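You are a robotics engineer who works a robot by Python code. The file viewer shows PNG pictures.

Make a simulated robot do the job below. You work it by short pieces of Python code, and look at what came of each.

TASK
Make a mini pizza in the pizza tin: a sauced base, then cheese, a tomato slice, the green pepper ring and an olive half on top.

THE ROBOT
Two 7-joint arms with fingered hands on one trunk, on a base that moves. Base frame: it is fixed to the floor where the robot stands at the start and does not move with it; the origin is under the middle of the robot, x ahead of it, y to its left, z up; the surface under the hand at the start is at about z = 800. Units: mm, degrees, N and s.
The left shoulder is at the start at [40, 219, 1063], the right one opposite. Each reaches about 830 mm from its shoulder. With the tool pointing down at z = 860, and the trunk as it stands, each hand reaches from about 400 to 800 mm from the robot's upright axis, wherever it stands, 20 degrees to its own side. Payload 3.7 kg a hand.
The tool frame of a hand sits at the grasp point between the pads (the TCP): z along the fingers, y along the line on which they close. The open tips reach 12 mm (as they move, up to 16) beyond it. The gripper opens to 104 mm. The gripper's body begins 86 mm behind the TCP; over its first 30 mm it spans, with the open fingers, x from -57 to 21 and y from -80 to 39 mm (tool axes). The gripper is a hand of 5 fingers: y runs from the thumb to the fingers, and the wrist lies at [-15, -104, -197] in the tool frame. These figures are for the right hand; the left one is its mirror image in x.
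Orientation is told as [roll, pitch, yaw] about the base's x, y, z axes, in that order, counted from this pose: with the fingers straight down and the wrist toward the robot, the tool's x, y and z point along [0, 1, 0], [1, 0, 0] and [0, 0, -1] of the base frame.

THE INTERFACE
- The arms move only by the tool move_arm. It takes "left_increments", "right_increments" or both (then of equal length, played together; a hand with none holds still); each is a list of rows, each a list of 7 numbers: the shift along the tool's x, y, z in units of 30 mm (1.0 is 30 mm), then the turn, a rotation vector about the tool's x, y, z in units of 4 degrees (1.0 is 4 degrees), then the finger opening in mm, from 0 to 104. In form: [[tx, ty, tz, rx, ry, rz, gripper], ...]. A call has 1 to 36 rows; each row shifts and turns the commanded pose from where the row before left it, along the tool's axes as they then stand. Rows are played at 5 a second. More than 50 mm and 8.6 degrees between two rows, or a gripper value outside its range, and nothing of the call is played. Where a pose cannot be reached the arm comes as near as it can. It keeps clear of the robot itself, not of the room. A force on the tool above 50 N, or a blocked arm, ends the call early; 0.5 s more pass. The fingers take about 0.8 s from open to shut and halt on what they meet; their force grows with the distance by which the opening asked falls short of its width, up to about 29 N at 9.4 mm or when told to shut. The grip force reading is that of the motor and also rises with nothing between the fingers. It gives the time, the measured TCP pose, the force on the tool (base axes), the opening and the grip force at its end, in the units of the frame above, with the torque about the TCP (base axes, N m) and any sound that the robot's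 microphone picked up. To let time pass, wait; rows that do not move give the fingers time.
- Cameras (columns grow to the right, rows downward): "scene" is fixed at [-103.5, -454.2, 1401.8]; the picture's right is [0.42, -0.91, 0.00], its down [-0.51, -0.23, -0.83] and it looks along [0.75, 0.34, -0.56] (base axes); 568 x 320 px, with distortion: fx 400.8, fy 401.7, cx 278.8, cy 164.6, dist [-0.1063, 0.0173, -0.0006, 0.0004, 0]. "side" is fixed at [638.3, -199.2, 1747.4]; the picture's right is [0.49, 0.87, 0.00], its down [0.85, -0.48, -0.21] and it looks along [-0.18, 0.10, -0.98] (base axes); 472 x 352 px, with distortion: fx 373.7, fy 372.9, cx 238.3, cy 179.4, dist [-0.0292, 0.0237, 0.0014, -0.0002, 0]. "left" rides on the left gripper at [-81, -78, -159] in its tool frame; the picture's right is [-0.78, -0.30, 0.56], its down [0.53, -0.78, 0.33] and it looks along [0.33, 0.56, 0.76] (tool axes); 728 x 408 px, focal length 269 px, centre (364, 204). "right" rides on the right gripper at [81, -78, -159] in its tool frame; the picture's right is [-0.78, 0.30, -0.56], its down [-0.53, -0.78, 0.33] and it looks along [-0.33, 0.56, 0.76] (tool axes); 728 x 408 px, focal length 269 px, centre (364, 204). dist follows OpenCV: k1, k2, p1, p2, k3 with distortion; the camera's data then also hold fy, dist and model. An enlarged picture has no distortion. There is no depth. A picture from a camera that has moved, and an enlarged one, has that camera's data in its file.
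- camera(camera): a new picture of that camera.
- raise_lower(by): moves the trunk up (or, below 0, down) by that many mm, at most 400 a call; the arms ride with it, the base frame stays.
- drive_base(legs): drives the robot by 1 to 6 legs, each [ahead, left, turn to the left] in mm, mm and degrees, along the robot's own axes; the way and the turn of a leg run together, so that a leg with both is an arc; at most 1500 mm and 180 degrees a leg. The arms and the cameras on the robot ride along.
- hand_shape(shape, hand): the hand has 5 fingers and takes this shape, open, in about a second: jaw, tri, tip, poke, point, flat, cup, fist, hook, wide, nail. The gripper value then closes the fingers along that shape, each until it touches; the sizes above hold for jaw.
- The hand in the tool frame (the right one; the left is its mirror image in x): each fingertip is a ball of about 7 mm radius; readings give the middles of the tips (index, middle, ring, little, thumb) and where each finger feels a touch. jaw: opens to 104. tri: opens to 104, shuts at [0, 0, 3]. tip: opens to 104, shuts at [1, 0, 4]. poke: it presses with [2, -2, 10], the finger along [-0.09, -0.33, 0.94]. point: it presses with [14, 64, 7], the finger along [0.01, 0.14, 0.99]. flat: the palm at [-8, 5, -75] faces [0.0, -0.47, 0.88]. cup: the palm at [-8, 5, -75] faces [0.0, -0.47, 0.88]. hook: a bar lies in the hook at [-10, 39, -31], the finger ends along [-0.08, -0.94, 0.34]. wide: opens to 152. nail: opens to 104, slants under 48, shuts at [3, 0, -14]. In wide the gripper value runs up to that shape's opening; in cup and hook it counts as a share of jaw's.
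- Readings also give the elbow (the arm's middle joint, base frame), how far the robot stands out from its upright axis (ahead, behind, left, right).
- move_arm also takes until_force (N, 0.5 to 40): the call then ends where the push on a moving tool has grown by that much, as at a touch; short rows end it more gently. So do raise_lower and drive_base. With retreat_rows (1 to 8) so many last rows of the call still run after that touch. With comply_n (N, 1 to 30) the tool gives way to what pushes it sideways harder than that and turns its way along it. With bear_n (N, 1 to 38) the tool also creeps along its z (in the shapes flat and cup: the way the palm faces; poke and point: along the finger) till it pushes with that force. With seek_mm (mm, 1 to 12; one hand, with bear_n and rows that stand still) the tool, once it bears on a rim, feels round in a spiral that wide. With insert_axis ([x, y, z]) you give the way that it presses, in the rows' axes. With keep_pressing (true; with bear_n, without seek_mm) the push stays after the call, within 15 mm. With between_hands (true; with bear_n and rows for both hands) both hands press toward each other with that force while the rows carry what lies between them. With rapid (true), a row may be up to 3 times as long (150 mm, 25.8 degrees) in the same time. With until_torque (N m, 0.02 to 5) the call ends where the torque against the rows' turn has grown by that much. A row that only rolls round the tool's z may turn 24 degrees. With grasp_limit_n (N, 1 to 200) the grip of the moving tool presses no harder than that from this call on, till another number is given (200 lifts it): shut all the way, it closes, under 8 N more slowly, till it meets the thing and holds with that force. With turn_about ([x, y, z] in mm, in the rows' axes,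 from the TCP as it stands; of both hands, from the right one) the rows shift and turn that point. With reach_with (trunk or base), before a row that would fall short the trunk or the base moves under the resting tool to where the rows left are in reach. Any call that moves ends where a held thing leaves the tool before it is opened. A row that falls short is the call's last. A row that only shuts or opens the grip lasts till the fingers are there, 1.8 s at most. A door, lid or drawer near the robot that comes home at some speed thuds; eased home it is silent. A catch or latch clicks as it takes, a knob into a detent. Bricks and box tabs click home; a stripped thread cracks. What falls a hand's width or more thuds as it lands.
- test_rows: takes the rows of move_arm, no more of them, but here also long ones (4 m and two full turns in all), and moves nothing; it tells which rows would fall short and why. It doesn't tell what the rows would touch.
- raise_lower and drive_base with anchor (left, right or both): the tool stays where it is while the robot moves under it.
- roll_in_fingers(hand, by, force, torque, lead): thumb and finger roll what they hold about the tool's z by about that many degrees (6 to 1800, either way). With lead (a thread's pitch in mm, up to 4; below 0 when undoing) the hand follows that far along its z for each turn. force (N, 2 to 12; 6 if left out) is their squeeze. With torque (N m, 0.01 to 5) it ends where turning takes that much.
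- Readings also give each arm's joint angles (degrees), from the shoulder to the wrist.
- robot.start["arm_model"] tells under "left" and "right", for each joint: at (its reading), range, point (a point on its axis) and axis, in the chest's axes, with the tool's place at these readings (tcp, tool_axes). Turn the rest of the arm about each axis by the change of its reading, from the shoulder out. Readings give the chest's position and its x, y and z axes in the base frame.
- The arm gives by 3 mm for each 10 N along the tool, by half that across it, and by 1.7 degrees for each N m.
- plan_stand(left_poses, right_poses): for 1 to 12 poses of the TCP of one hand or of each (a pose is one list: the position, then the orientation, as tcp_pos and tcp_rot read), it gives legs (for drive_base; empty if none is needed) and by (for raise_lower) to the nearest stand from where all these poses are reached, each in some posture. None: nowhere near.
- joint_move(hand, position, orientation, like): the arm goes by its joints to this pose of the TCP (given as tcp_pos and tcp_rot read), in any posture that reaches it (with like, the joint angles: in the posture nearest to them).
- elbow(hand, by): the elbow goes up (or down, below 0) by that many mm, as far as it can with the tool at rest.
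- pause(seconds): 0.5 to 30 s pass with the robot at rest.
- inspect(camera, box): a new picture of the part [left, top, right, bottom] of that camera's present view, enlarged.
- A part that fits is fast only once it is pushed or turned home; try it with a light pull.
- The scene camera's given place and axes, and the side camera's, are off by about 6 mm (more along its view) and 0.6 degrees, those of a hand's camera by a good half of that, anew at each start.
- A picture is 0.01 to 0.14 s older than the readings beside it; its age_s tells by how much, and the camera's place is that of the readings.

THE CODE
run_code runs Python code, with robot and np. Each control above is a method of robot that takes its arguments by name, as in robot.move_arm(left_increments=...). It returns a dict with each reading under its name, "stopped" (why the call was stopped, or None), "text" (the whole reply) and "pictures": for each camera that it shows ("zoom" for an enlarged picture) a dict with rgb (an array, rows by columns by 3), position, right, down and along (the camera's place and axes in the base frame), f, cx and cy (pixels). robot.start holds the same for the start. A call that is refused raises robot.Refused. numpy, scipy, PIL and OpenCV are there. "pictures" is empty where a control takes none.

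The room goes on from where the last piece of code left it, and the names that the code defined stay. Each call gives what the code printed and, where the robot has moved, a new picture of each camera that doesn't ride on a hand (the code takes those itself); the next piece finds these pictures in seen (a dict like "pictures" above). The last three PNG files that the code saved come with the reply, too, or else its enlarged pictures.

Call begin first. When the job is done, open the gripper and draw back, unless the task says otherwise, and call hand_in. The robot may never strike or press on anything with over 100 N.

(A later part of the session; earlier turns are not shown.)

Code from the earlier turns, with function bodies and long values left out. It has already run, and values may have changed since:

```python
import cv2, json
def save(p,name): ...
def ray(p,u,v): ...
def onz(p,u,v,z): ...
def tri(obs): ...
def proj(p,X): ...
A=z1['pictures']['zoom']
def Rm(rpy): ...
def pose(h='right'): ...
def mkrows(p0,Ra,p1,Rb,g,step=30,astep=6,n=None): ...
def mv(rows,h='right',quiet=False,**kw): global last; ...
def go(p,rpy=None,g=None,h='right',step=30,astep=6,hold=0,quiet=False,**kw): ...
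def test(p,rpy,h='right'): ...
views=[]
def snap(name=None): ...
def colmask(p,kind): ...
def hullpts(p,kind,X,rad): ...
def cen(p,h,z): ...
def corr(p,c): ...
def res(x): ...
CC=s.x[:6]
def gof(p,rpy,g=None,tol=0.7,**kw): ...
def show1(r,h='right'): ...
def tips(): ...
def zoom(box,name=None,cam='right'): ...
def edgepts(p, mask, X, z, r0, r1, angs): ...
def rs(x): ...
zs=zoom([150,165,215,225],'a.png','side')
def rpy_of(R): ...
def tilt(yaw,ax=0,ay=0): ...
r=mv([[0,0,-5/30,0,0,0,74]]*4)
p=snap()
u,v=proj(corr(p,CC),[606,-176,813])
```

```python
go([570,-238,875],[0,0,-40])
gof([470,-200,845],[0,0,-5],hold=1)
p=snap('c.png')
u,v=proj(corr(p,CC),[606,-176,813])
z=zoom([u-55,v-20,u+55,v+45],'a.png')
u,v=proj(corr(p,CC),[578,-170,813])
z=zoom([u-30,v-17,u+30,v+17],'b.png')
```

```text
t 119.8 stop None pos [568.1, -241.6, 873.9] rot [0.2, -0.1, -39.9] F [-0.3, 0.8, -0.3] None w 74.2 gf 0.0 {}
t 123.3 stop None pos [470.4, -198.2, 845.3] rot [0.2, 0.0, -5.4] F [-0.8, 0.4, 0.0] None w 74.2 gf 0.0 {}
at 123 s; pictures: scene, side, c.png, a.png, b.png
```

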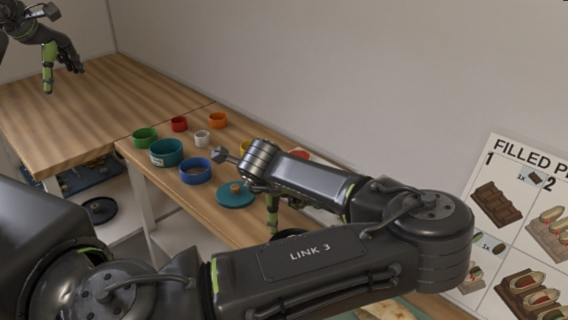

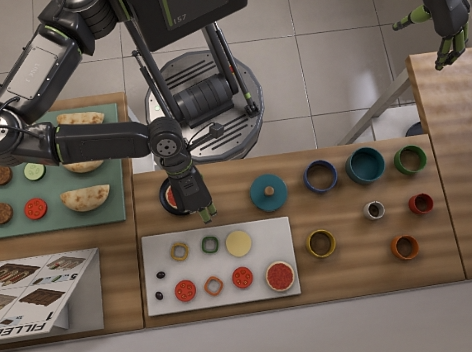

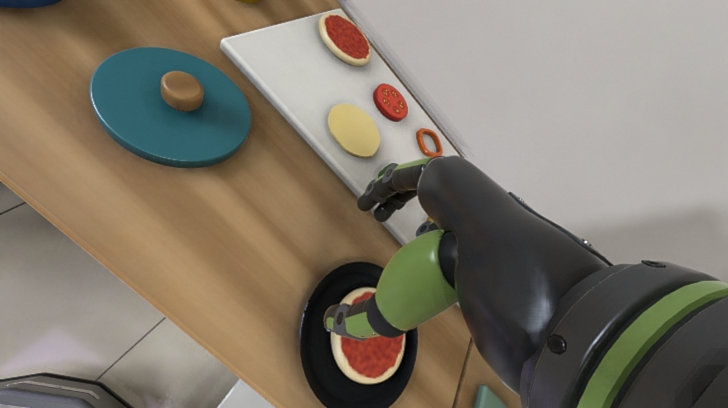

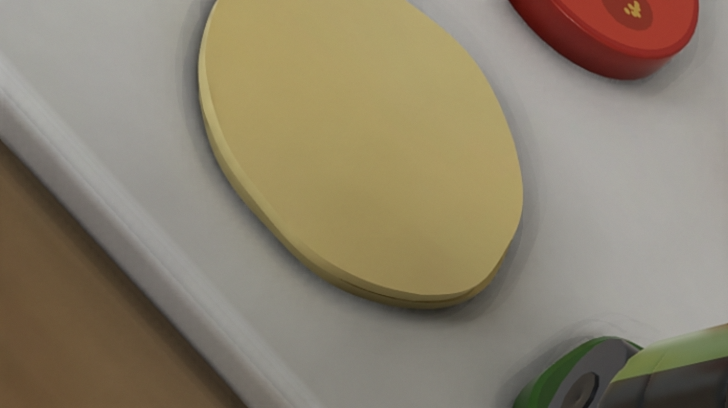

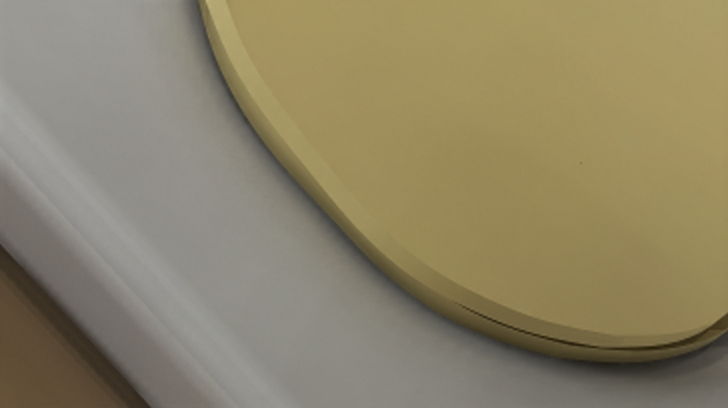

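```python
p=views[-2];c,d,P=cen(corr(p,CC),hullpts(p,'cheese',[606,-176,813],40),814);print(c,d)
o=tilt(-62,-0.5)
go([500,-195,870],[0,0,-15])
gof([605.5,-175.5,860],o,g=36,step=25)
go([605.5,-175.5,836],o,g=36,step=6)
r=go([605.5,-175.5,820],o,step=1.2,until_force=1.5)
print(r['right_fingertips']);print(tips())
zoom([300,195,410,310],'a.png')
```

```text
[ 606.7 -176.2  814. ] 61.38711612905886
t 124.3 stop None pos [500.0, -195.6, 869.0] rot [-0.2, 0.3, -15.0] F [0.9, 0.5, 0.3] None w 74.2 gf 0.0 {}
t 128.4 stop None pos [605.4, -175.9, 861.9] rot [0.0, -0.5, -62.2] F [0.5, -0.1, -0.1] None w 35.6 gf 0.0 {}
t 129.9 stop None pos [606.6, -174.8, 835.2] rot [-0.1, -0.5, -61.9] F [-0.2, 0.1, 0.2] None w 35.6 gf 0.1 {}
t 132.1 stop stopped in row 9 (right hand): the force on the tool changed by as much as was asked; the commanded pose now lies on the row's line, as far along as the tool got pos [605.5, -175.7, 829.1] rot [-0.1, -0.5, -61.9] F [0.2, 0.7, 0.7] None w 35.5 gf 0.1 {}
[[7.9, 25.7, 4.7], [-8.6, 25.0, 3.2], [-24.9, -7.0, -54.9], [-36.0, -7.7, -62.1], [0.0, -24.8, 3.2]]
[[ 624.6 -194.7  824.6]
 [ 609.7 -201.8  826.1]
 [ 580.1 -180.8  884. ]
 [ 570.  -185.3  891.2]
 [ 593.8 -153.9  825.7]]
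at 132 s; pictures: scene, side, a.png
```

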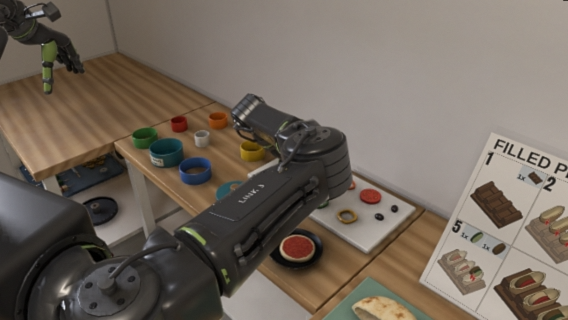

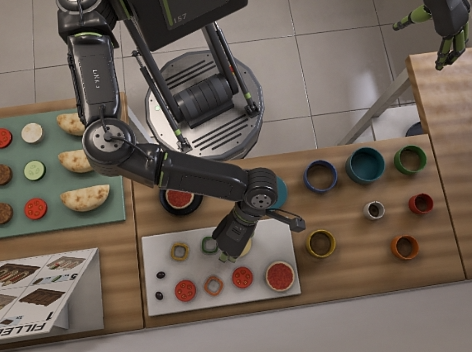

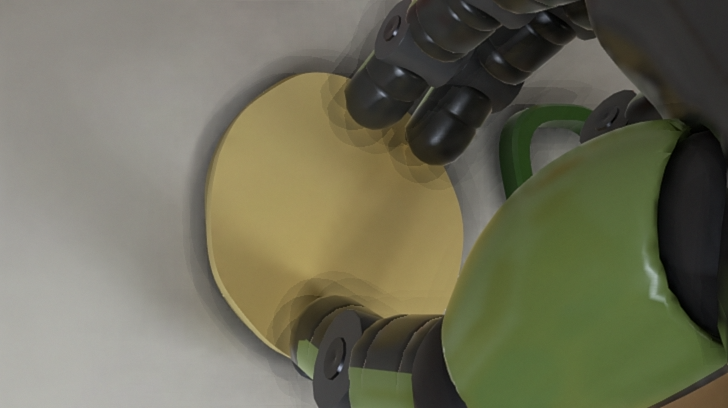

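```python
r=mv([[0,0,0,0,0,0,36]]*5,bear_n=2.5)
print(r['right_fingertips'])
r=mv([[0,0,0,0,0,0,g] for g in (32,28,24,20,20,20)],bear_n=2.5,grasp_limit_n=4)
print(r['right_fingertips'])
zoom([300,195,410,310],'a.png')
zoom([215,215,275,275],'b.png','side')
```

```text
t 133.6 stop None pos [605.4, -176.0, 828.7] rot [-0.1, -0.6, -61.9] F [-1.0, -0.8, 2.2] [-0.35, 0.28, 2.02] w 34.3 gf 3.1 {}
[[9.0, 24.5, 3.9], [-9.1, 24.0, 4.0], [-24.6, -7.3, -58.3], [-36.0, -8.5, -62.7], [-0.2, -23.4, 3.4]]
t 135.4 stop None pos [605.4, -176.1, 825.9] rot [-0.1, -0.6, -61.9] F [1.3, -0.2, 2.6] [-0.16, -0.41, 2.5] w 23.4 gf 3.9 {}
[[8.9, 17.4, 3.0], [-9.4, 16.3, 2.9], [-25.2, -5.7, -62.5], [-35.9, -7.6, -67.5], [-0.4, -15.8, 1.9]]
at 135 s; pictures: scene, side, a.png, b.png
```

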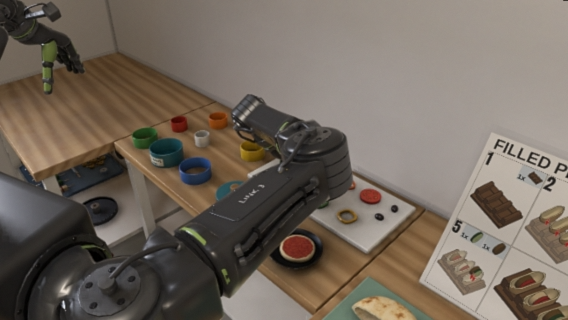

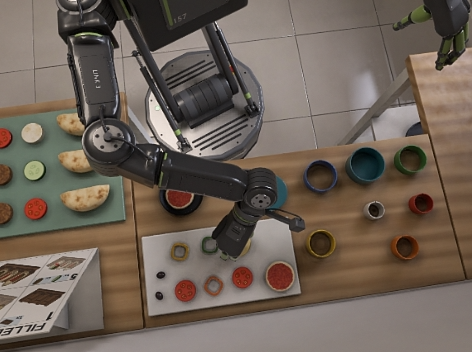

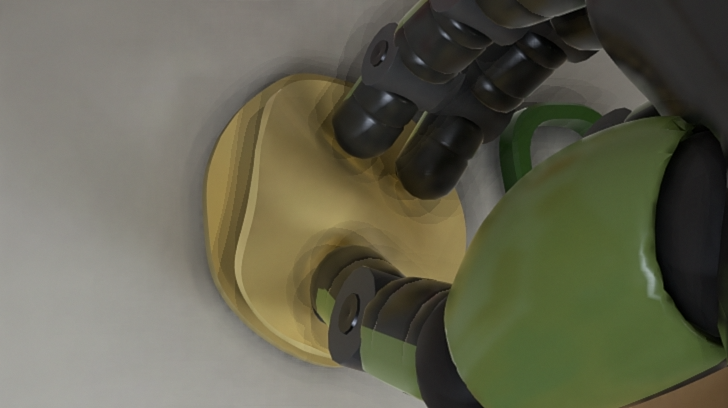

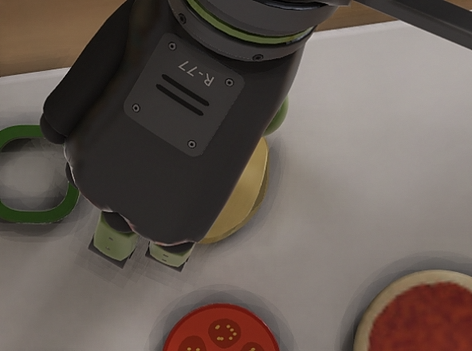

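```python
r=mv([[0,0,0,0,0,0,g] for g in (17,14,11,8,5,5,5,5)],grasp_limit_n=7)
print(r['right_fingertips'])
zoom([300,195,410,310],'a.png')
zoom([215,215,275,275],'b.png','side')
```

```text
t 137.3 stop stopped in row 8 (right hand): the held thing left the tool; the commanded pose is now the measured one pos [605.1, -175.9, 825.8] rot [-0.1, -0.5, -61.9] F [0.1, -0.7, 1.1] [0.34, -0.37, 1.09] w 9.7 gf 7.5 {}
[[8.4, 8.5, 2.2], [-9.3, 7.3, 2.7], [-25.0, -6.5, -58.4], [-36.5, -8.2, -63.5], [1.0, -5.7, 0.4]]
at 137 s; pictures: scene, side, a.png, b.png
```

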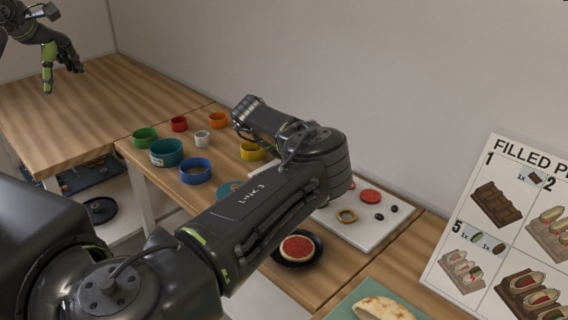

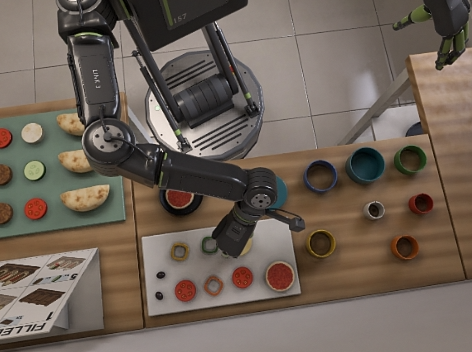

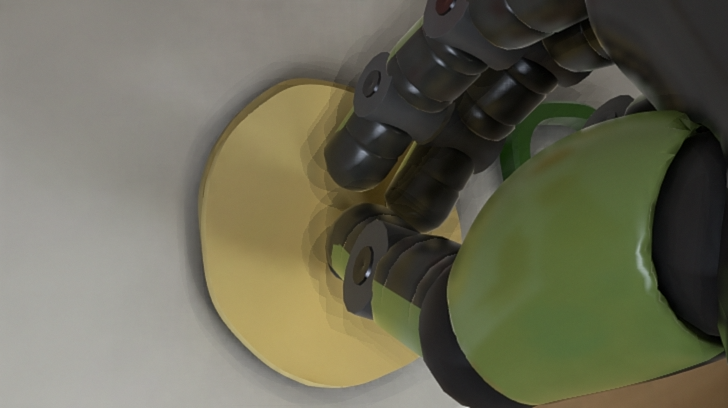

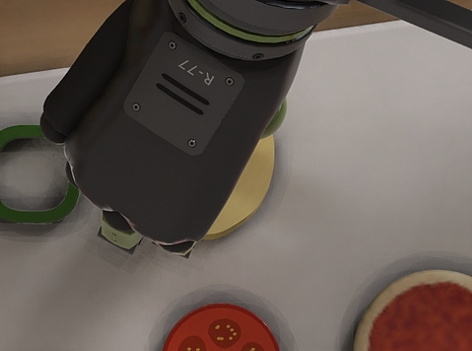

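```python
r=mv([[0,0,-2/30,0,0,0,8],[0,0,-4/30,0,0,0,10],[0,0,-8/30,0,0,0,20],[0,0,-10/30,0,0,0,50],[0,0,-10/30,0,0,0,78]])
gof([590,-215,860],[0,0,-62],g=78,hold=1)
p=snap()
c,d,P=cen(corr(p,CC),hullpts(p,'cheese',[606,-176,813],42),815);print(c,d)
u,v=proj(corr(p,CC),c)
z=zoom([u-65,v-55,u+65,v+55],'a.png')
```

```text
t 138.8 stop None pos [604.7, -176.8, 859.8] rot [-0.1, -0.5, -61.9] F [-0.2, -0.1, -0.2] None w 76.7 gf 0.1 {}
t 139.8 stop None pos [590.1, -215.1, 859.6] rot [-0.2, -0.1, -61.7] F [0.2, 0.1, -0.5] None w 77.4 gf 0.1 {}
[ 604.7 -173.   815. ] 61.76875976394825
at 140 s; pictures: scene, side, a.png
```

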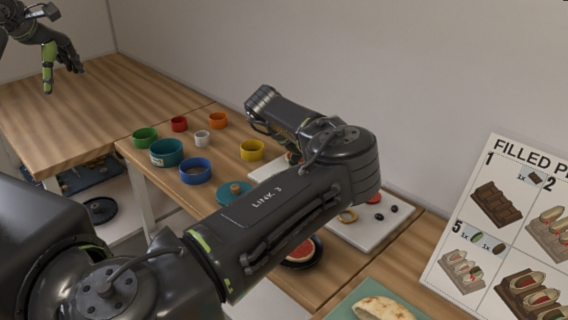

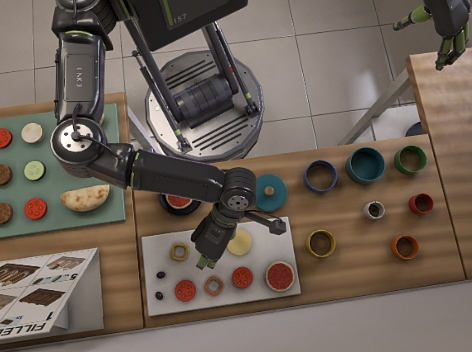

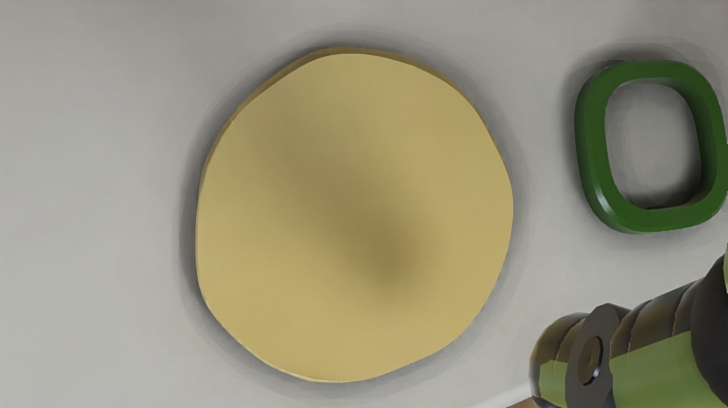

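```python
o=tilt(-62,-0.8)
gof([604.8,-173,850],o,g=76,step=15)
go([604.8,-173,832],o,g=76,step=5)
r=go([604.8,-173,826],o,step=1,hold=2)
print(tips())
for i in range(3):
    dz=825.6-pose()[0][2]
    if abs(dz)<0.35: break
    r=mv([[0,0,-dz*0.7/30,0,0,0,76]]+[[0,0,0,0,0,0,76]]*2)
print(tips())
zoom([290,185,420,330],'a.png')
```

```text
t 142.2 stop None pos [605.0, -173.2, 850.2] rot [0.1, -0.7, -62.1] F [-0.3, 0.1, -0.5] None w 76.1 gf 0.1 {}
t 143.3 stop None pos [605.6, -173.4, 831.8] rot [-0.1, -1.2, -61.7] F [-0.6, -0.1, 0.3] None w 76.1 gf 0.1 {}
t 145.0 stop None pos [604.9, -172.4, 825.7] rot [-0.1, -0.6, -62.2] F [-0.5, 0.1, 0.4] [-0.52, -0.06, 0.0] w 76.1 gf 0.0 {}
[[ 634.2 -207.5  822.8]
 [ 618.7 -216.2  822.2]
 [ 579.8 -177.9  880.3]
 [ 569.3 -180.7  887.5]
 [ 582.6 -131.2  821.8]]
[[ 634.2 -207.5  822.8]
 [ 618.7 -216.2  822.2]
 [ 579.8 -177.9  880.3]
 [ 569.3 -180.7  887.5]
 [ 582.6 -131.2  821.8]]
at 145 s; pictures: scene, side, a.png
```

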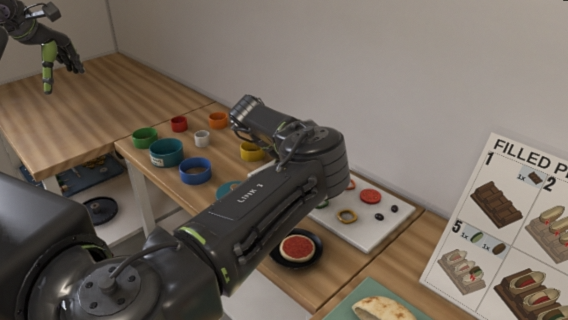

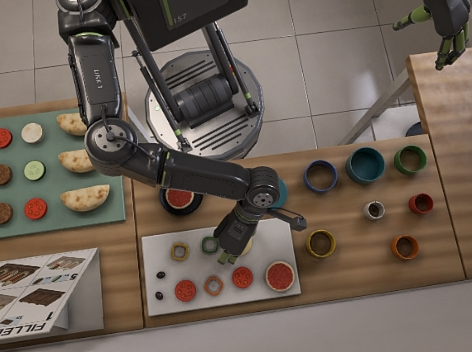

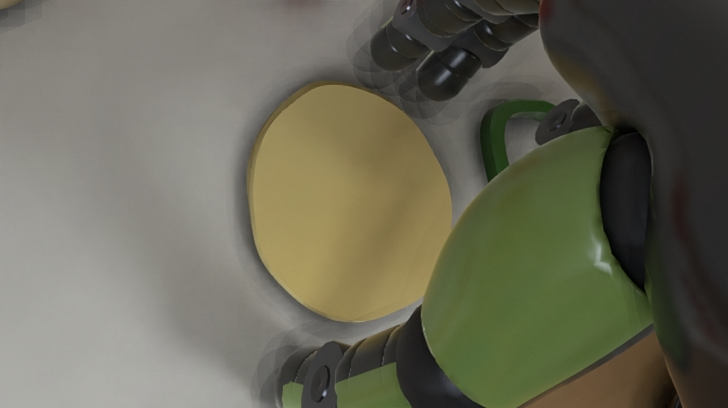

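```python
r=mv([[0,0,0,0,0,0,g] for g in (70,66,62,58,54,50,46,42,42,42)],grasp_limit_n=7)
print(r['right_fingertips'])
zoom([290,185,420,330],'a.png')
zoom([215,215,275,275],'b.png','side')
```

```text
t 148.1 stop None pos [604.5, -173.1, 825.6] rot [-0.1, -0.6, -62.2] F [0.5, -0.3, 1.2] [0.04, 0.22, 0.35] w 36.6 gf 0.2 {}
[[9.0, 26.7, 3.6], [-8.9, 26.9, 3.1], [-24.5, -5.8, -58.9], [-37.1, -7.6, -64.6], [-0.3, -22.7, 1.9]]
at 148 s; pictures: scene, side, a.png, b.png
```

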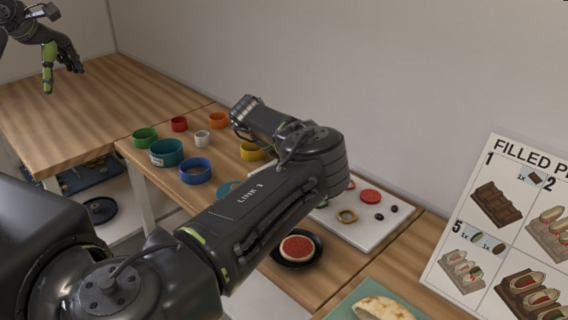

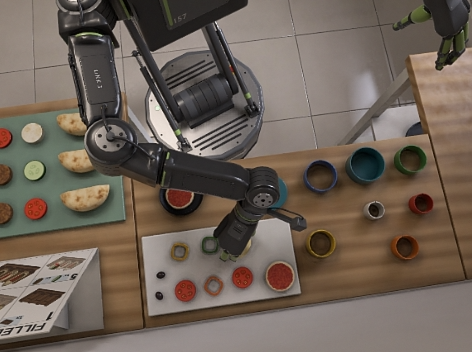

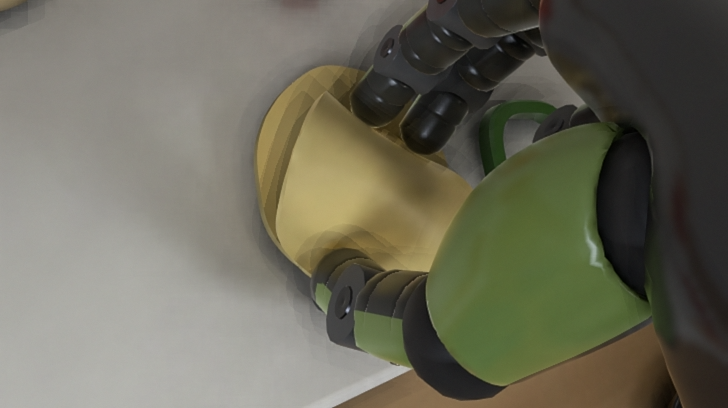

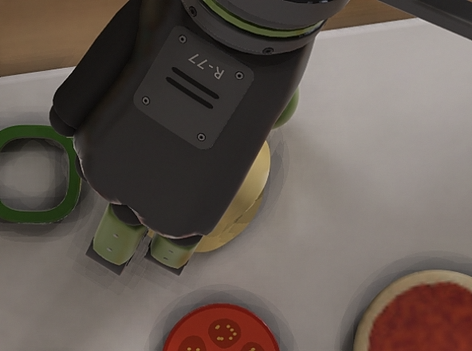

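```python
r=mv([[0,0,-0.3/30,0,0,0,g] for g in (38,34,30,26)]+[[0,0,0,0,0,0,26]]*2)
print(r['right_fingertips'])
zoom([290,185,420,330],'a.png')
r=mv([[0,0,-1.5/30,0,0,0,26]]*4+[[0,0,-3/30,0,0,0,26]]*5+[[0,0,0,0,0,0,26]]*2)
print(r['right_fingertips'])
zoom([290,185,420,330],'b.png')
zoom([215,215,275,275],'c.png','side')
```

```text
t 150.2 stop None pos [604.8, -173.4, 827.5] rot [-0.1, -0.6, -62.2] F [0.1, -0.1, 0.3] [0.1, 0.09, 0.27] w 23.6 gf 1.2 {}
[[9.0, 18.1, 3.8], [-8.6, 19.5, 3.7], [-25.3, -5.7, -61.0], [-36.2, -6.5, -66.9], [2.3, -16.0, 2.0]]
t 152.5 stop None pos [604.2, -172.4, 848.2] rot [-0.1, -0.6, -62.2] F [-0.2, -0.2, 0.4] [0.4, 0.15, 0.36] w 22.0 gf 0.5 {}
[[9.0, 18.1, 3.8], [-8.6, 19.5, 3.7], [-24.6, -6.7, -57.8], [-35.2, -7.7, -63.6], [0.4, -17.2, 2.8]]
at 153 s; pictures: scene, side, a.png, b.png, c.png
```

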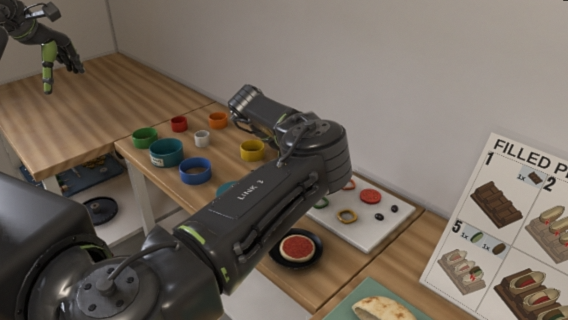

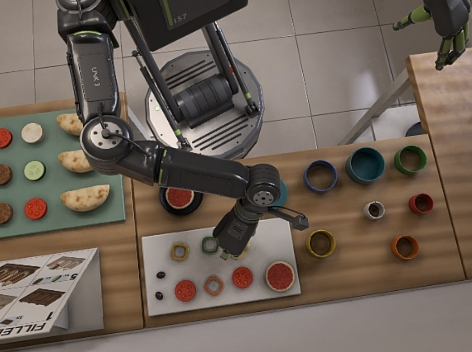

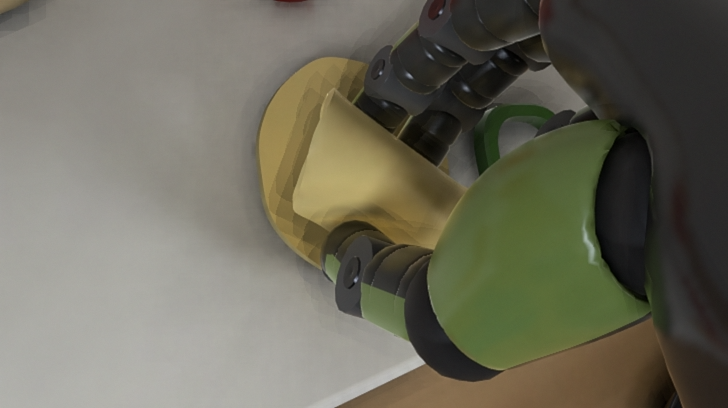

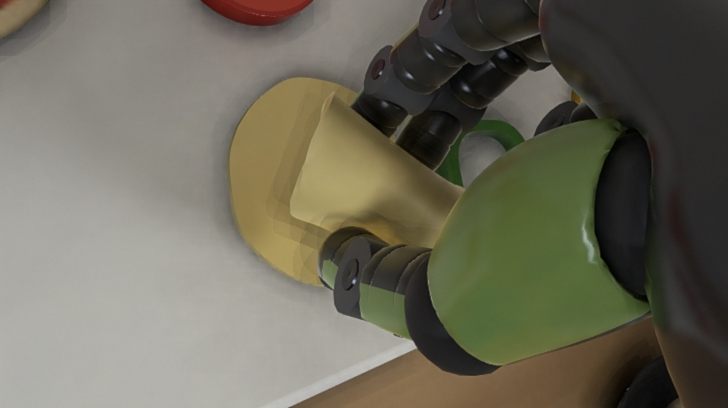

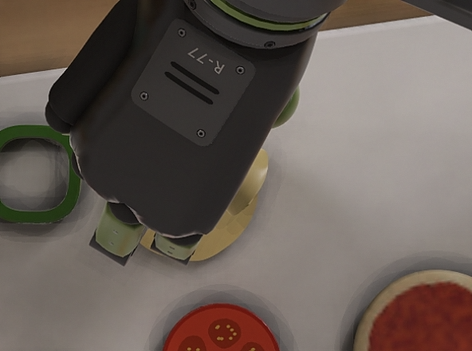

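```python
for i,v in enumerate(views): print(i,v['tcp'][0])
_cm=colmask
def colmask(p,kind):
    if kind=='bright':
        return (p['rgb'][...,0]>105).astype(np.uint8)
    return _cm(p,kind)
ob=[]
for i,v in enumerate(views):
    t=v['tcp'][0]
    if abs(t[1]+300)<2 and t[0]<500:
        h=hullpts(v,'bright',[428,-246,809],42)
        c,d,_=cen(corr(v,CC),h,808);print(i,c,d);ob.append((corr(v,CC),*proj(corr(v,CC),c)))
print(tri(ob))
print(onz(zs,219,177,815),onz(zs,228,168,815), onz(A,141,71,813))
```

```text
0 [ 481.7 -330.8  928.7]
1 [ 558.7 -250.   910. ]
2 [ 602.  -199.6  900.4]
3 [ 627.9 -102.3  888.8]
4 [ 471.  -224.7  886.6]
5 [ 596.5 -297.4  893.4]
6 [ 628.1 -102.2  842.1]
7 [ 630.3 -100.1  823.3]
8 [ 437.1 -246.6  871.5]
9 [ 436.4 -244.8  841.8]
10 [ 436.6 -247.3  817.1]
11 [ 478.7 -300.   890.6]
12 [ 469.8 -300.4  900.2]
13 [ 585.5 -225.7  871.1]
14 [ 569.6 -237.7  849.7]
15 [ 470.4 -198.2  845.3]
16 [ 590.1 -215.1  859.6]
11 [ 427.6 -245.7  808. ] 70.40069952278645
12 [ 429.  -245.2  808. ] 69.58032512967424
(array([ 427.8, -246.4,  803.3]), [0.1, 0.1])
[ 428.1 -251.5  815. ] [ 426.5 -246.3  815. ] [ 434.8 -250.2  813. ]
at 153 s; pictures: none, as the robot has not moved
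```

```python
o=tilt(-45,-0.6)
go([604,-172.5,858],None,step=4)
r=go([428,-245.2,858],o,step=10,astep=2)
r=go([428,-245.2,838],o,step=4,hold=1)
snap('a.png');zoom([280,185,420,340],'b.png')
```

```text
t 153.4 stop None pos [604.6, -170.7, 856.7] rot [-0.1, -0.6, -62.2] F [0.0, -0.8, 0.2] None w 22.0 gf 1.0 {}
t 157.8 stop None pos [428.6, -246.0, 860.0] rot [0.0, -0.7, -45.1] F [-0.9, -1.2, 1.0] None w 22.0 gf 0.4 {}
t 159.3 stop None pos [428.1, -246.7, 836.6] rot [-0.1, -0.7, -45.1] F [-0.4, 0.1, 0.4] None w 22.0 gf 0.7 {}
at 159 s; pictures: scene, side, a.png, b.png
```

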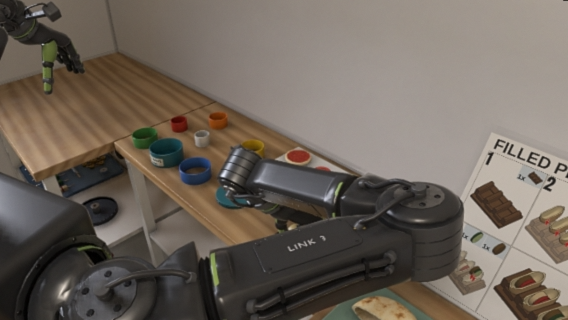

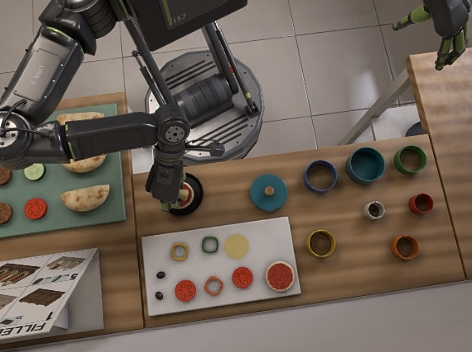

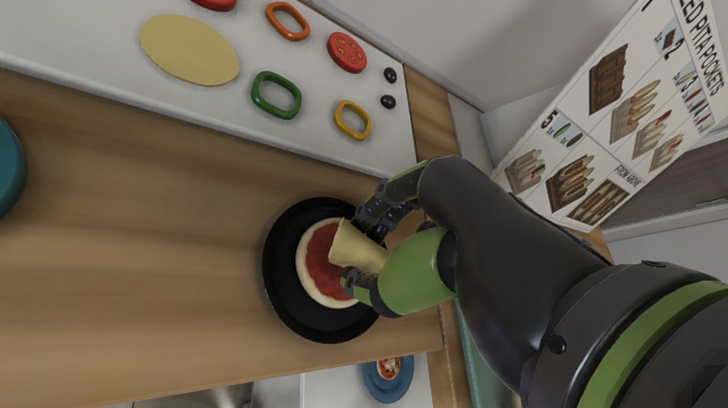

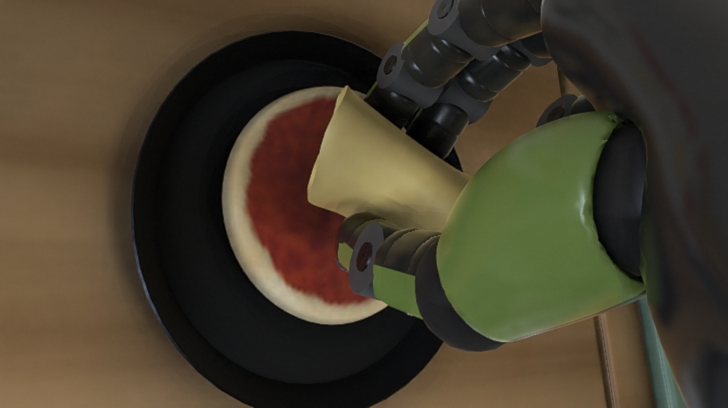

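```python
r=go([428,-245.0,818],o,step=1.2,until_force=1.5)
print(tips())
zoom([280,185,420,340],'b.png')
```

```text
t 162.1 stop stopped in row 11 (right hand): the force on the tool changed by as much as was asked; the commanded pose now lies on the row's line, as far along as the tool got pos [428.0, -244.5, 825.8] rot [0.0, -0.1, -44.6] F [0.3, 0.8, -0.1] None w 22.0 gf 0.5 {}
[[ 447.2 -250.8  822. ]
 [ 435.9 -264.3  822.1]
 [ 405.9 -257.2  883.6]
 [ 397.7 -264.1  889.4]
 [ 416.  -232.1  823. ]]
at 162 s; pictures: scene, side, b.png
```

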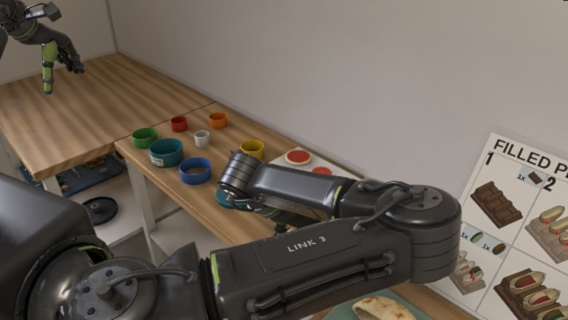

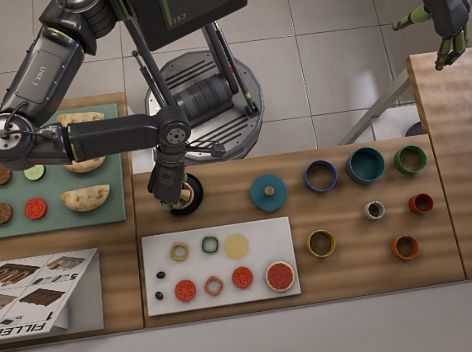

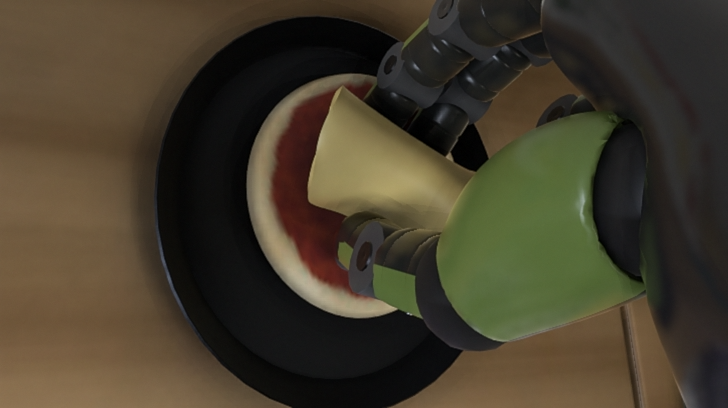

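```python
r=mv([[0,0,-0.3/30,0,0,0,g] for g in (30,34,38)]+[[0,0,0,0,0,0,g] for g in (42,46,50,54,58,62,66,70,74,74,74)])
zoom([280,185,420,340],'a.png')
r=mv([[0,0,-3/30,0,0,0,74]]*3+[[0,0,-10/30,0,0,0,74]]*4)
gof([470,-300,880],[0,0,-25],hold=1)
p=snap()
u,v=proj(corr(p,CC),[428,-245,813])
z=zoom([u-100,v-90,u+100,v+90],'b.png')
zs=zoom([150,165,215,225],'c.png','side')
```

```text
t 166.8 stop None pos [426.2, -244.7, 825.7] rot [0.0, -0.1, -44.6] F [0.0, 0.4, 0.0] [-0.11, 0.03, 0.03] w 72.3 gf 0.1 {}
t 168.6 stop None pos [427.3, -245.8, 875.8] rot [0.0, -0.1, -44.6] F [0.4, -0.3, 0.4] None w 72.3 gf 0.1 {}
t 171.8 stop None pos [469.8, -296.3, 880.6] rot [0.3, 0.2, -25.1] F [-0.5, 0.1, -0.3] None w 72.3 gf 0.0 {}
Traceback (most recent call last):
  File "code35", line 8, in <module>
    z=zoom([u-100,v-90,u+100,v+90],'b.png')
  File "code10", line 15, in zoom
    p=robot.inspect(camera=cam,box=box)['pictures']['zoom']
      ~~~~~~~~~~~~~^^^^^^^^^^^^^^^^^^^^
Refused: 414.0574970624405 is not a number from 0 to 408
at 172 s; pictures: scene, side, a.png
```

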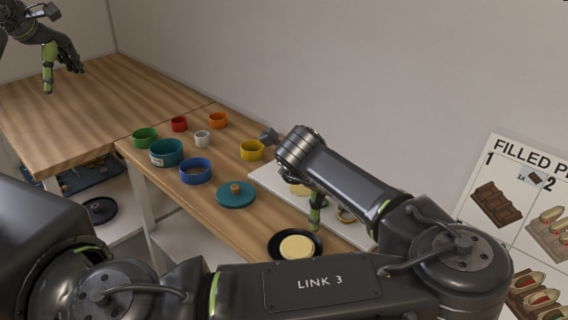

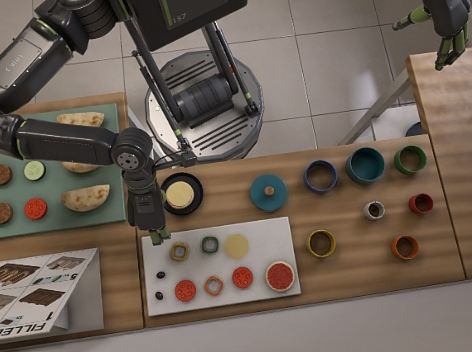

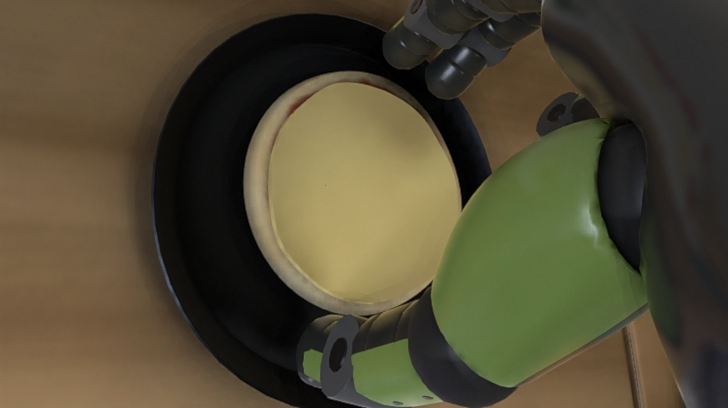

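```python
def zoomat(X,w,h,name,cam='right'):
    u,v=proj(corr(views[-1],CC),X)
    return zoom([max(0,u-w),max(0,v-h),min(728,u+w),min(408,v+h)],name)
p=views[-1];print(cen(corr(p,CC),hullpts(p,'bright',[428,-246,809],42),809)[:2])
zoomat([428,-245,813],100,85,'a.png')
gof([660,-235,875],[0,0,-55],g=68,hold=1)
p=snap('b.png')
c,d,P=cen(corr(p,CC),hullpts(p,'red',[682,-207,815],35),815);print(c,d)
zoomat(c,70,50,'c.png')
```

```text
(array([ 428.3, -246.7,  809. ]), np.float64(69.85247694222849))
t 175.8 stop None pos [658.6, -235.7, 874.7] rot [0.1, -0.5, -55.1] F [-0.5, -0.6, 0.0] None w 66.9 gf 0.2 {}
[ 684.  -208.5  815. ] 49.770642877380055
at 176 s; pictures: scene, side, a.png, b.png, c.png
```

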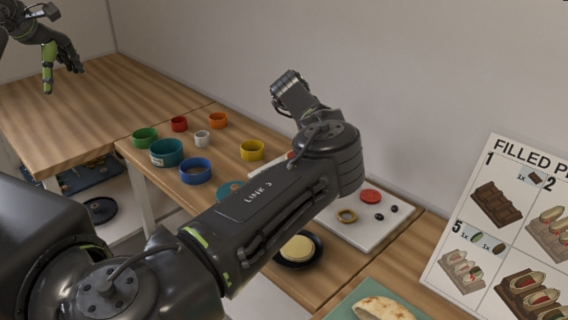

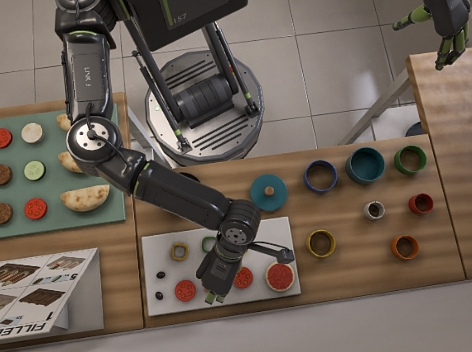

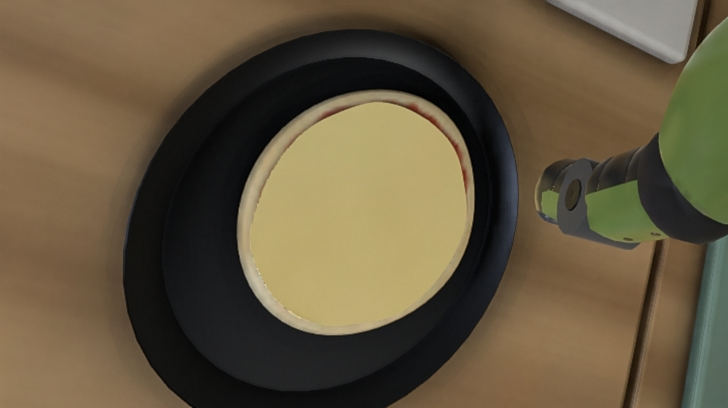

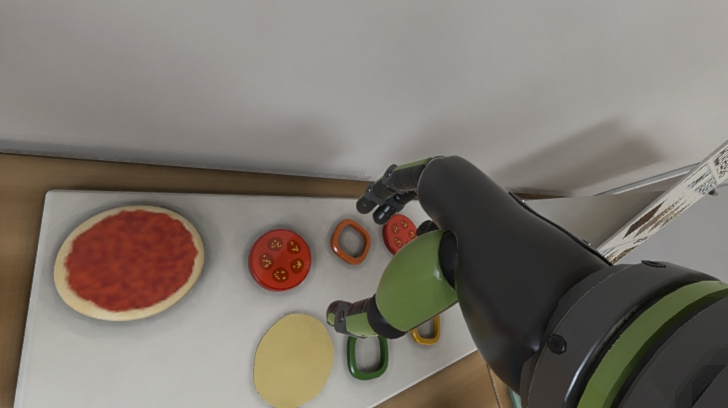

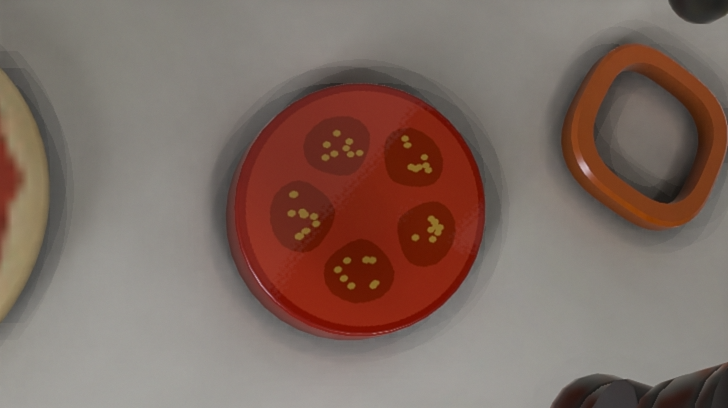

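```python
o=tilt(-55,-0.6)
T=np.array([683.4,-207.9])
gof([*T,850],o,g=64,step=15)
go([*T,831],o,step=5)
r=go([*T,817],o,step=1.2,until_force=2)
zoom([290,185,420,330],'a.png')
print(pose()[0][:2]-T)
```

```text
t 178.8 stop None pos [681.8, -208.1, 849.5] rot [0.4, -0.5, -54.9] F [-0.2, -0.3, -1.0] None w 62.9 gf 0.0 {}
t 179.9 stop None pos [684.2, -207.4, 831.0] rot [-0.3, -0.8, -54.8] F [0.0, -0.1, -0.1] None w 62.9 gf 0.1 {}
t 182.2 stop stopped in row 9 (right hand): the force on the tool changed by as much as was asked; the commanded pose now lies on the row's line, as far along as the tool got pos [683.4, -206.4, 824.0] rot [-0.2, -0.2, -55.3] F [1.1, -1.1, 0.9] None w 63.2 gf 0.0 {'right_touch': [None, None, None, None, [3.2, -45.3, 12.0]]}
[0.  1.5]
at 182 s; pictures: scene, side, a.png
```

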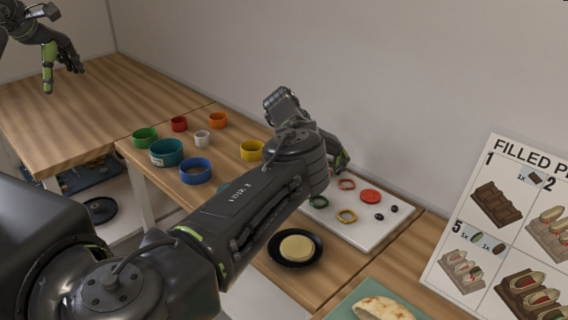

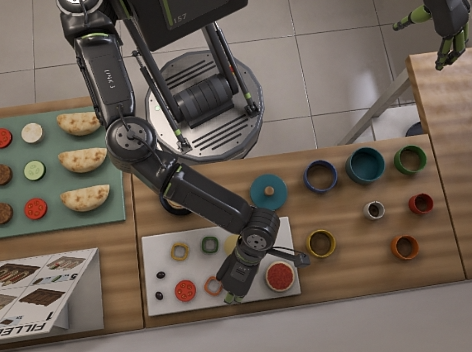

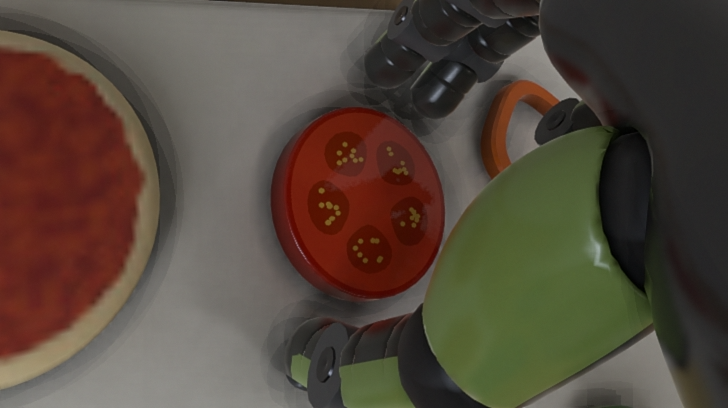

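```python
r=mv([[0,0,-0.4/30,0,0,0,58]]+[[0,0,0,0,0,0,g] for g in (54,50,46,42,38,38,38)],grasp_limit_n=4)
print(r['right_fingertips'])
zoom([290,185,420,330],'a.png')
r=mv([[0,0,-3/30,0,0,0,38]]*6+[[0,0,0,0,0,0,38]]*2)
print(r['right_fingertips'])
zoom([290,185,420,330],'b.png')
```

```text
t 184.2 stop None pos [682.1, -204.4, 825.0] rot [-0.2, -0.5, -55.3] F [0.4, 0.0, 1.5] [-0.06, -0.06, 1.14] w 44.3 gf 3.9 {'right_touch': [[5.4, 25.3, 5.2], [-6.7, 25.6, 5.7], None, None, [0.5, -24.2, 5.0]]}
[[9.3, 30.1, 4.2], [-9.1, 29.5, 3.7], [-25.5, -4.5, -61.9], [-35.6, -6.5, -67.8], [0.0, -28.4, 2.6]]
t 186.1 stop None pos [682.4, -207.0, 840.2] rot [0.2, -0.4, -55.2] F [-0.1, 0.4, -0.2] [-0.14, 0.1, -0.33] w 44.2 gf 4.1 {'right_touch': [[5.9, 25.3, 5.3], [-7.0, 25.8, 5.5], None, None, [0.4, -23.9, 4.7]]}
[[9.3, 30.1, 4.2], [-9.1, 29.5, 3.7], [-25.5, -4.5, -61.9], [-35.6, -6.5, -67.8], [0.0, -28.4, 2.6]]
at 186 s; pictures: scene, side, a.png, b.png
```

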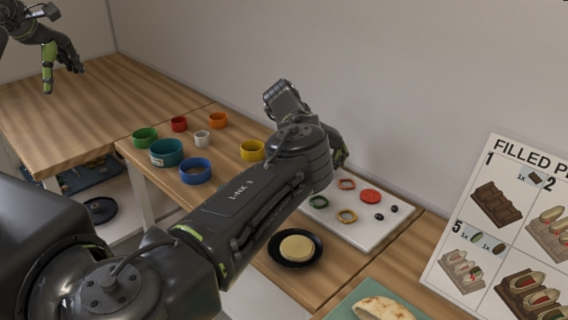

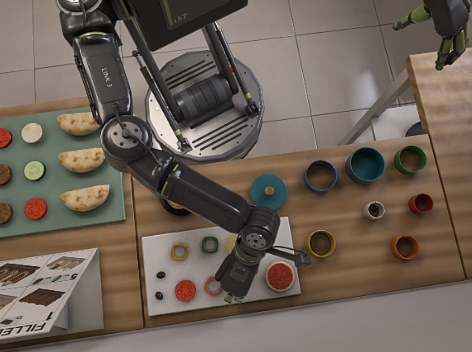

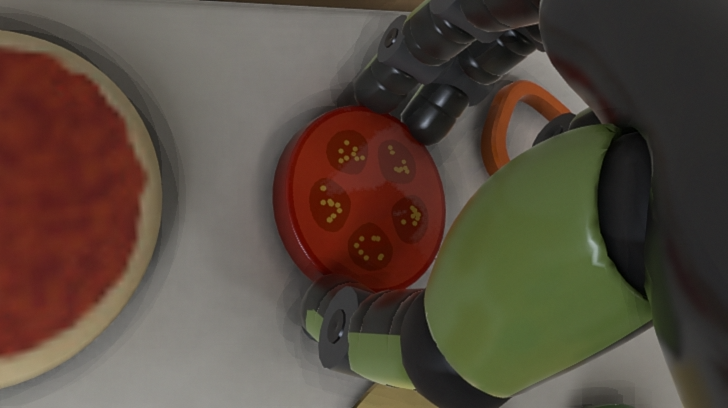

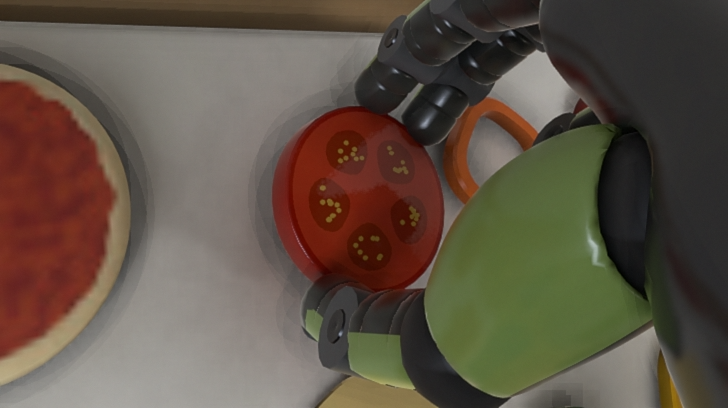

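```python
o=tilt(-45,-0.4)
go([682,-207,860],None,step=6)
r=go([427.6,-245.4,860],o,step=14,astep=2)
r=go([427.6,-245.4,838],o,step=4,hold=1)
if not r['stopped']:
    r=go([427.6,-245.4,820],o,step=1.0,until_force=1.5)
print(tips())
zoom([280,185,420,340],'b.png')
```

```text
t 187.4 stop None pos [681.4, -207.5, 860.8] rot [0.2, -0.3, -55.2] F [0.5, 0.3, -0.6] None w 43.0 gf 3.7 {'right_touch': [[6.7, 25.4, 4.6], [-6.2, 24.0, 4.7], None, None, [0.2, -23.8, 5.5]]}
t 191.6 stop None pos [430.8, -246.5, 860.2] rot [-0.4, -0.1, -45.0] F [-0.2, 0.7, 0.3] None w 45.2 gf 4.2 {'right_touch': [[7.3, 25.2, 4.9], [-7.0, 24.7, 4.8], None, None, [1.3, -23.8, 5.7]]}
t 193.0 stop None pos [425.2, -244.9, 838.3] rot [0.2, -0.9, -45.0] F [0.0, 0.3, 0.3] None w 45.2 gf 3.9 {'right_touch': [[6.3, 24.3, 4.7], [-6.8, 23.6, 4.8], None, None, [2.0, -23.7, 4.7]]}
t 196.2 stop stopped in row 13 (right hand): the force on the tool changed by as much as was asked; the commanded pose now lies on the row's line, as far along as the tool got pos [428.2, -244.6, 827.9] rot [0.1, -0.4, -45.1] F [-0.1, 0.3, 1.7] None w 44.1 gf 4.0 {'right_touch': [[5.9, 24.6, 4.6], [-6.5, 24.2, 5.3], None, None, [-0.1, -24.3, 4.6]]}
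[[ 454.6 -258.9  824.2]
 [ 442.1 -271.4  824.2]
 [ 406.6 -259.2  889.7]
 [ 398.  -264.9  895.6]
 [ 406.5 -223.2  824.6]]
at 196 s; pictures: scene, side, b.png
```

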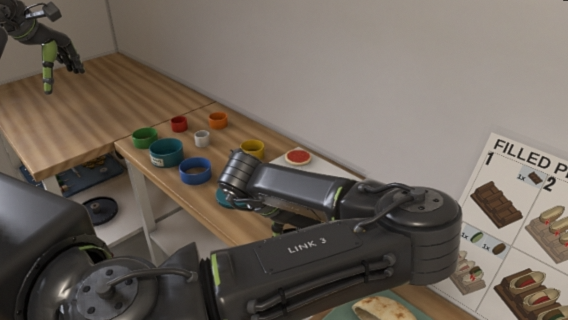

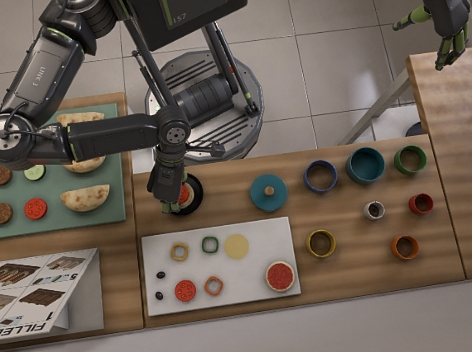

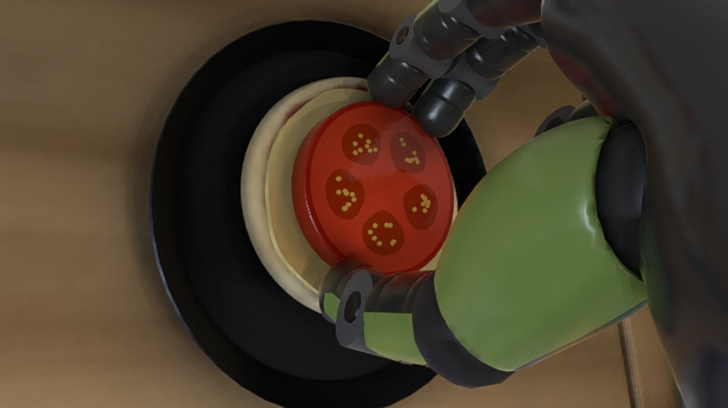

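```python
r=mv([[0,0,-0.4/30,0,0,0,g] for g in (46,50,54,58)]+[[0,0,0,0,0,0,62],[0,0,0,0,0,0,62]])
r=mv([[0,0,-3/30,0,0,0,62]]*3+[[0,0,-10/30,0,0,0,62]]*4)
gof([460,-290,875],[0,0,-25],hold=1)
p=snap()
print(cen(corr(p,CC),hullpts(p,'bright',[428,-246,809],42),809)[:2])
print(cen(corr(p,CC),hullpts(p,'red',[428,-246,819],28),819)[:2])
zoomat([428,-245,813],100,85,'a.png')
gof([555,-265,870],[0,0,-30],g=58,hold=1)
p=snap('b.png')
c,d,P=cen(corr(p,CC),hullpts(p,'green',[576,-238,814],32),814);print(c,d)
print(cv2.minAreaRect((P[:,:2]).astype(np.float32)))
zoomat(c,70,50,'c.png')
```

```text
t 198.4 stop None pos [426.8, -246.0, 828.9] rot [0.2, -0.4, -45.1] F [0.0, 0.4, -0.4] [-0.18, -0.15, 0.05] w 61.8 gf 0.0 {}
t 200.2 stop None pos [425.4, -245.4, 878.4] rot [0.2, -0.4, -45.1] F [0.4, -0.5, 0.1] None w 61.8 gf 0.1 {}
t 201.6 stop None pos [460.5, -289.7, 875.1] rot [0.0, -0.1, -24.7] F [0.3, -0.2, 0.4] None w 61.9 gf 0.1 {}
(array([ 427.3, -246.4,  809. ]), np.float64(70.02935482613886))
(array([ 426.7, -247.3,  819. ]), np.float64(49.54882602424094))
t 204.5 stop None pos [553.8, -266.5, 869.1] rot [0.1, -0.4, -29.7] F [-0.3, 0.0, 0.5] None w 58.4 gf 0.1 {}
[ 575.5 -237.8  814. ] 42.26632273971266
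((575.4822387695312, -237.535888671875), (39.973148345947266, 40.86137390136719), 57.86708068847656)
at 205 s; pictures: scene, side, a.png, b.png, c.png
```

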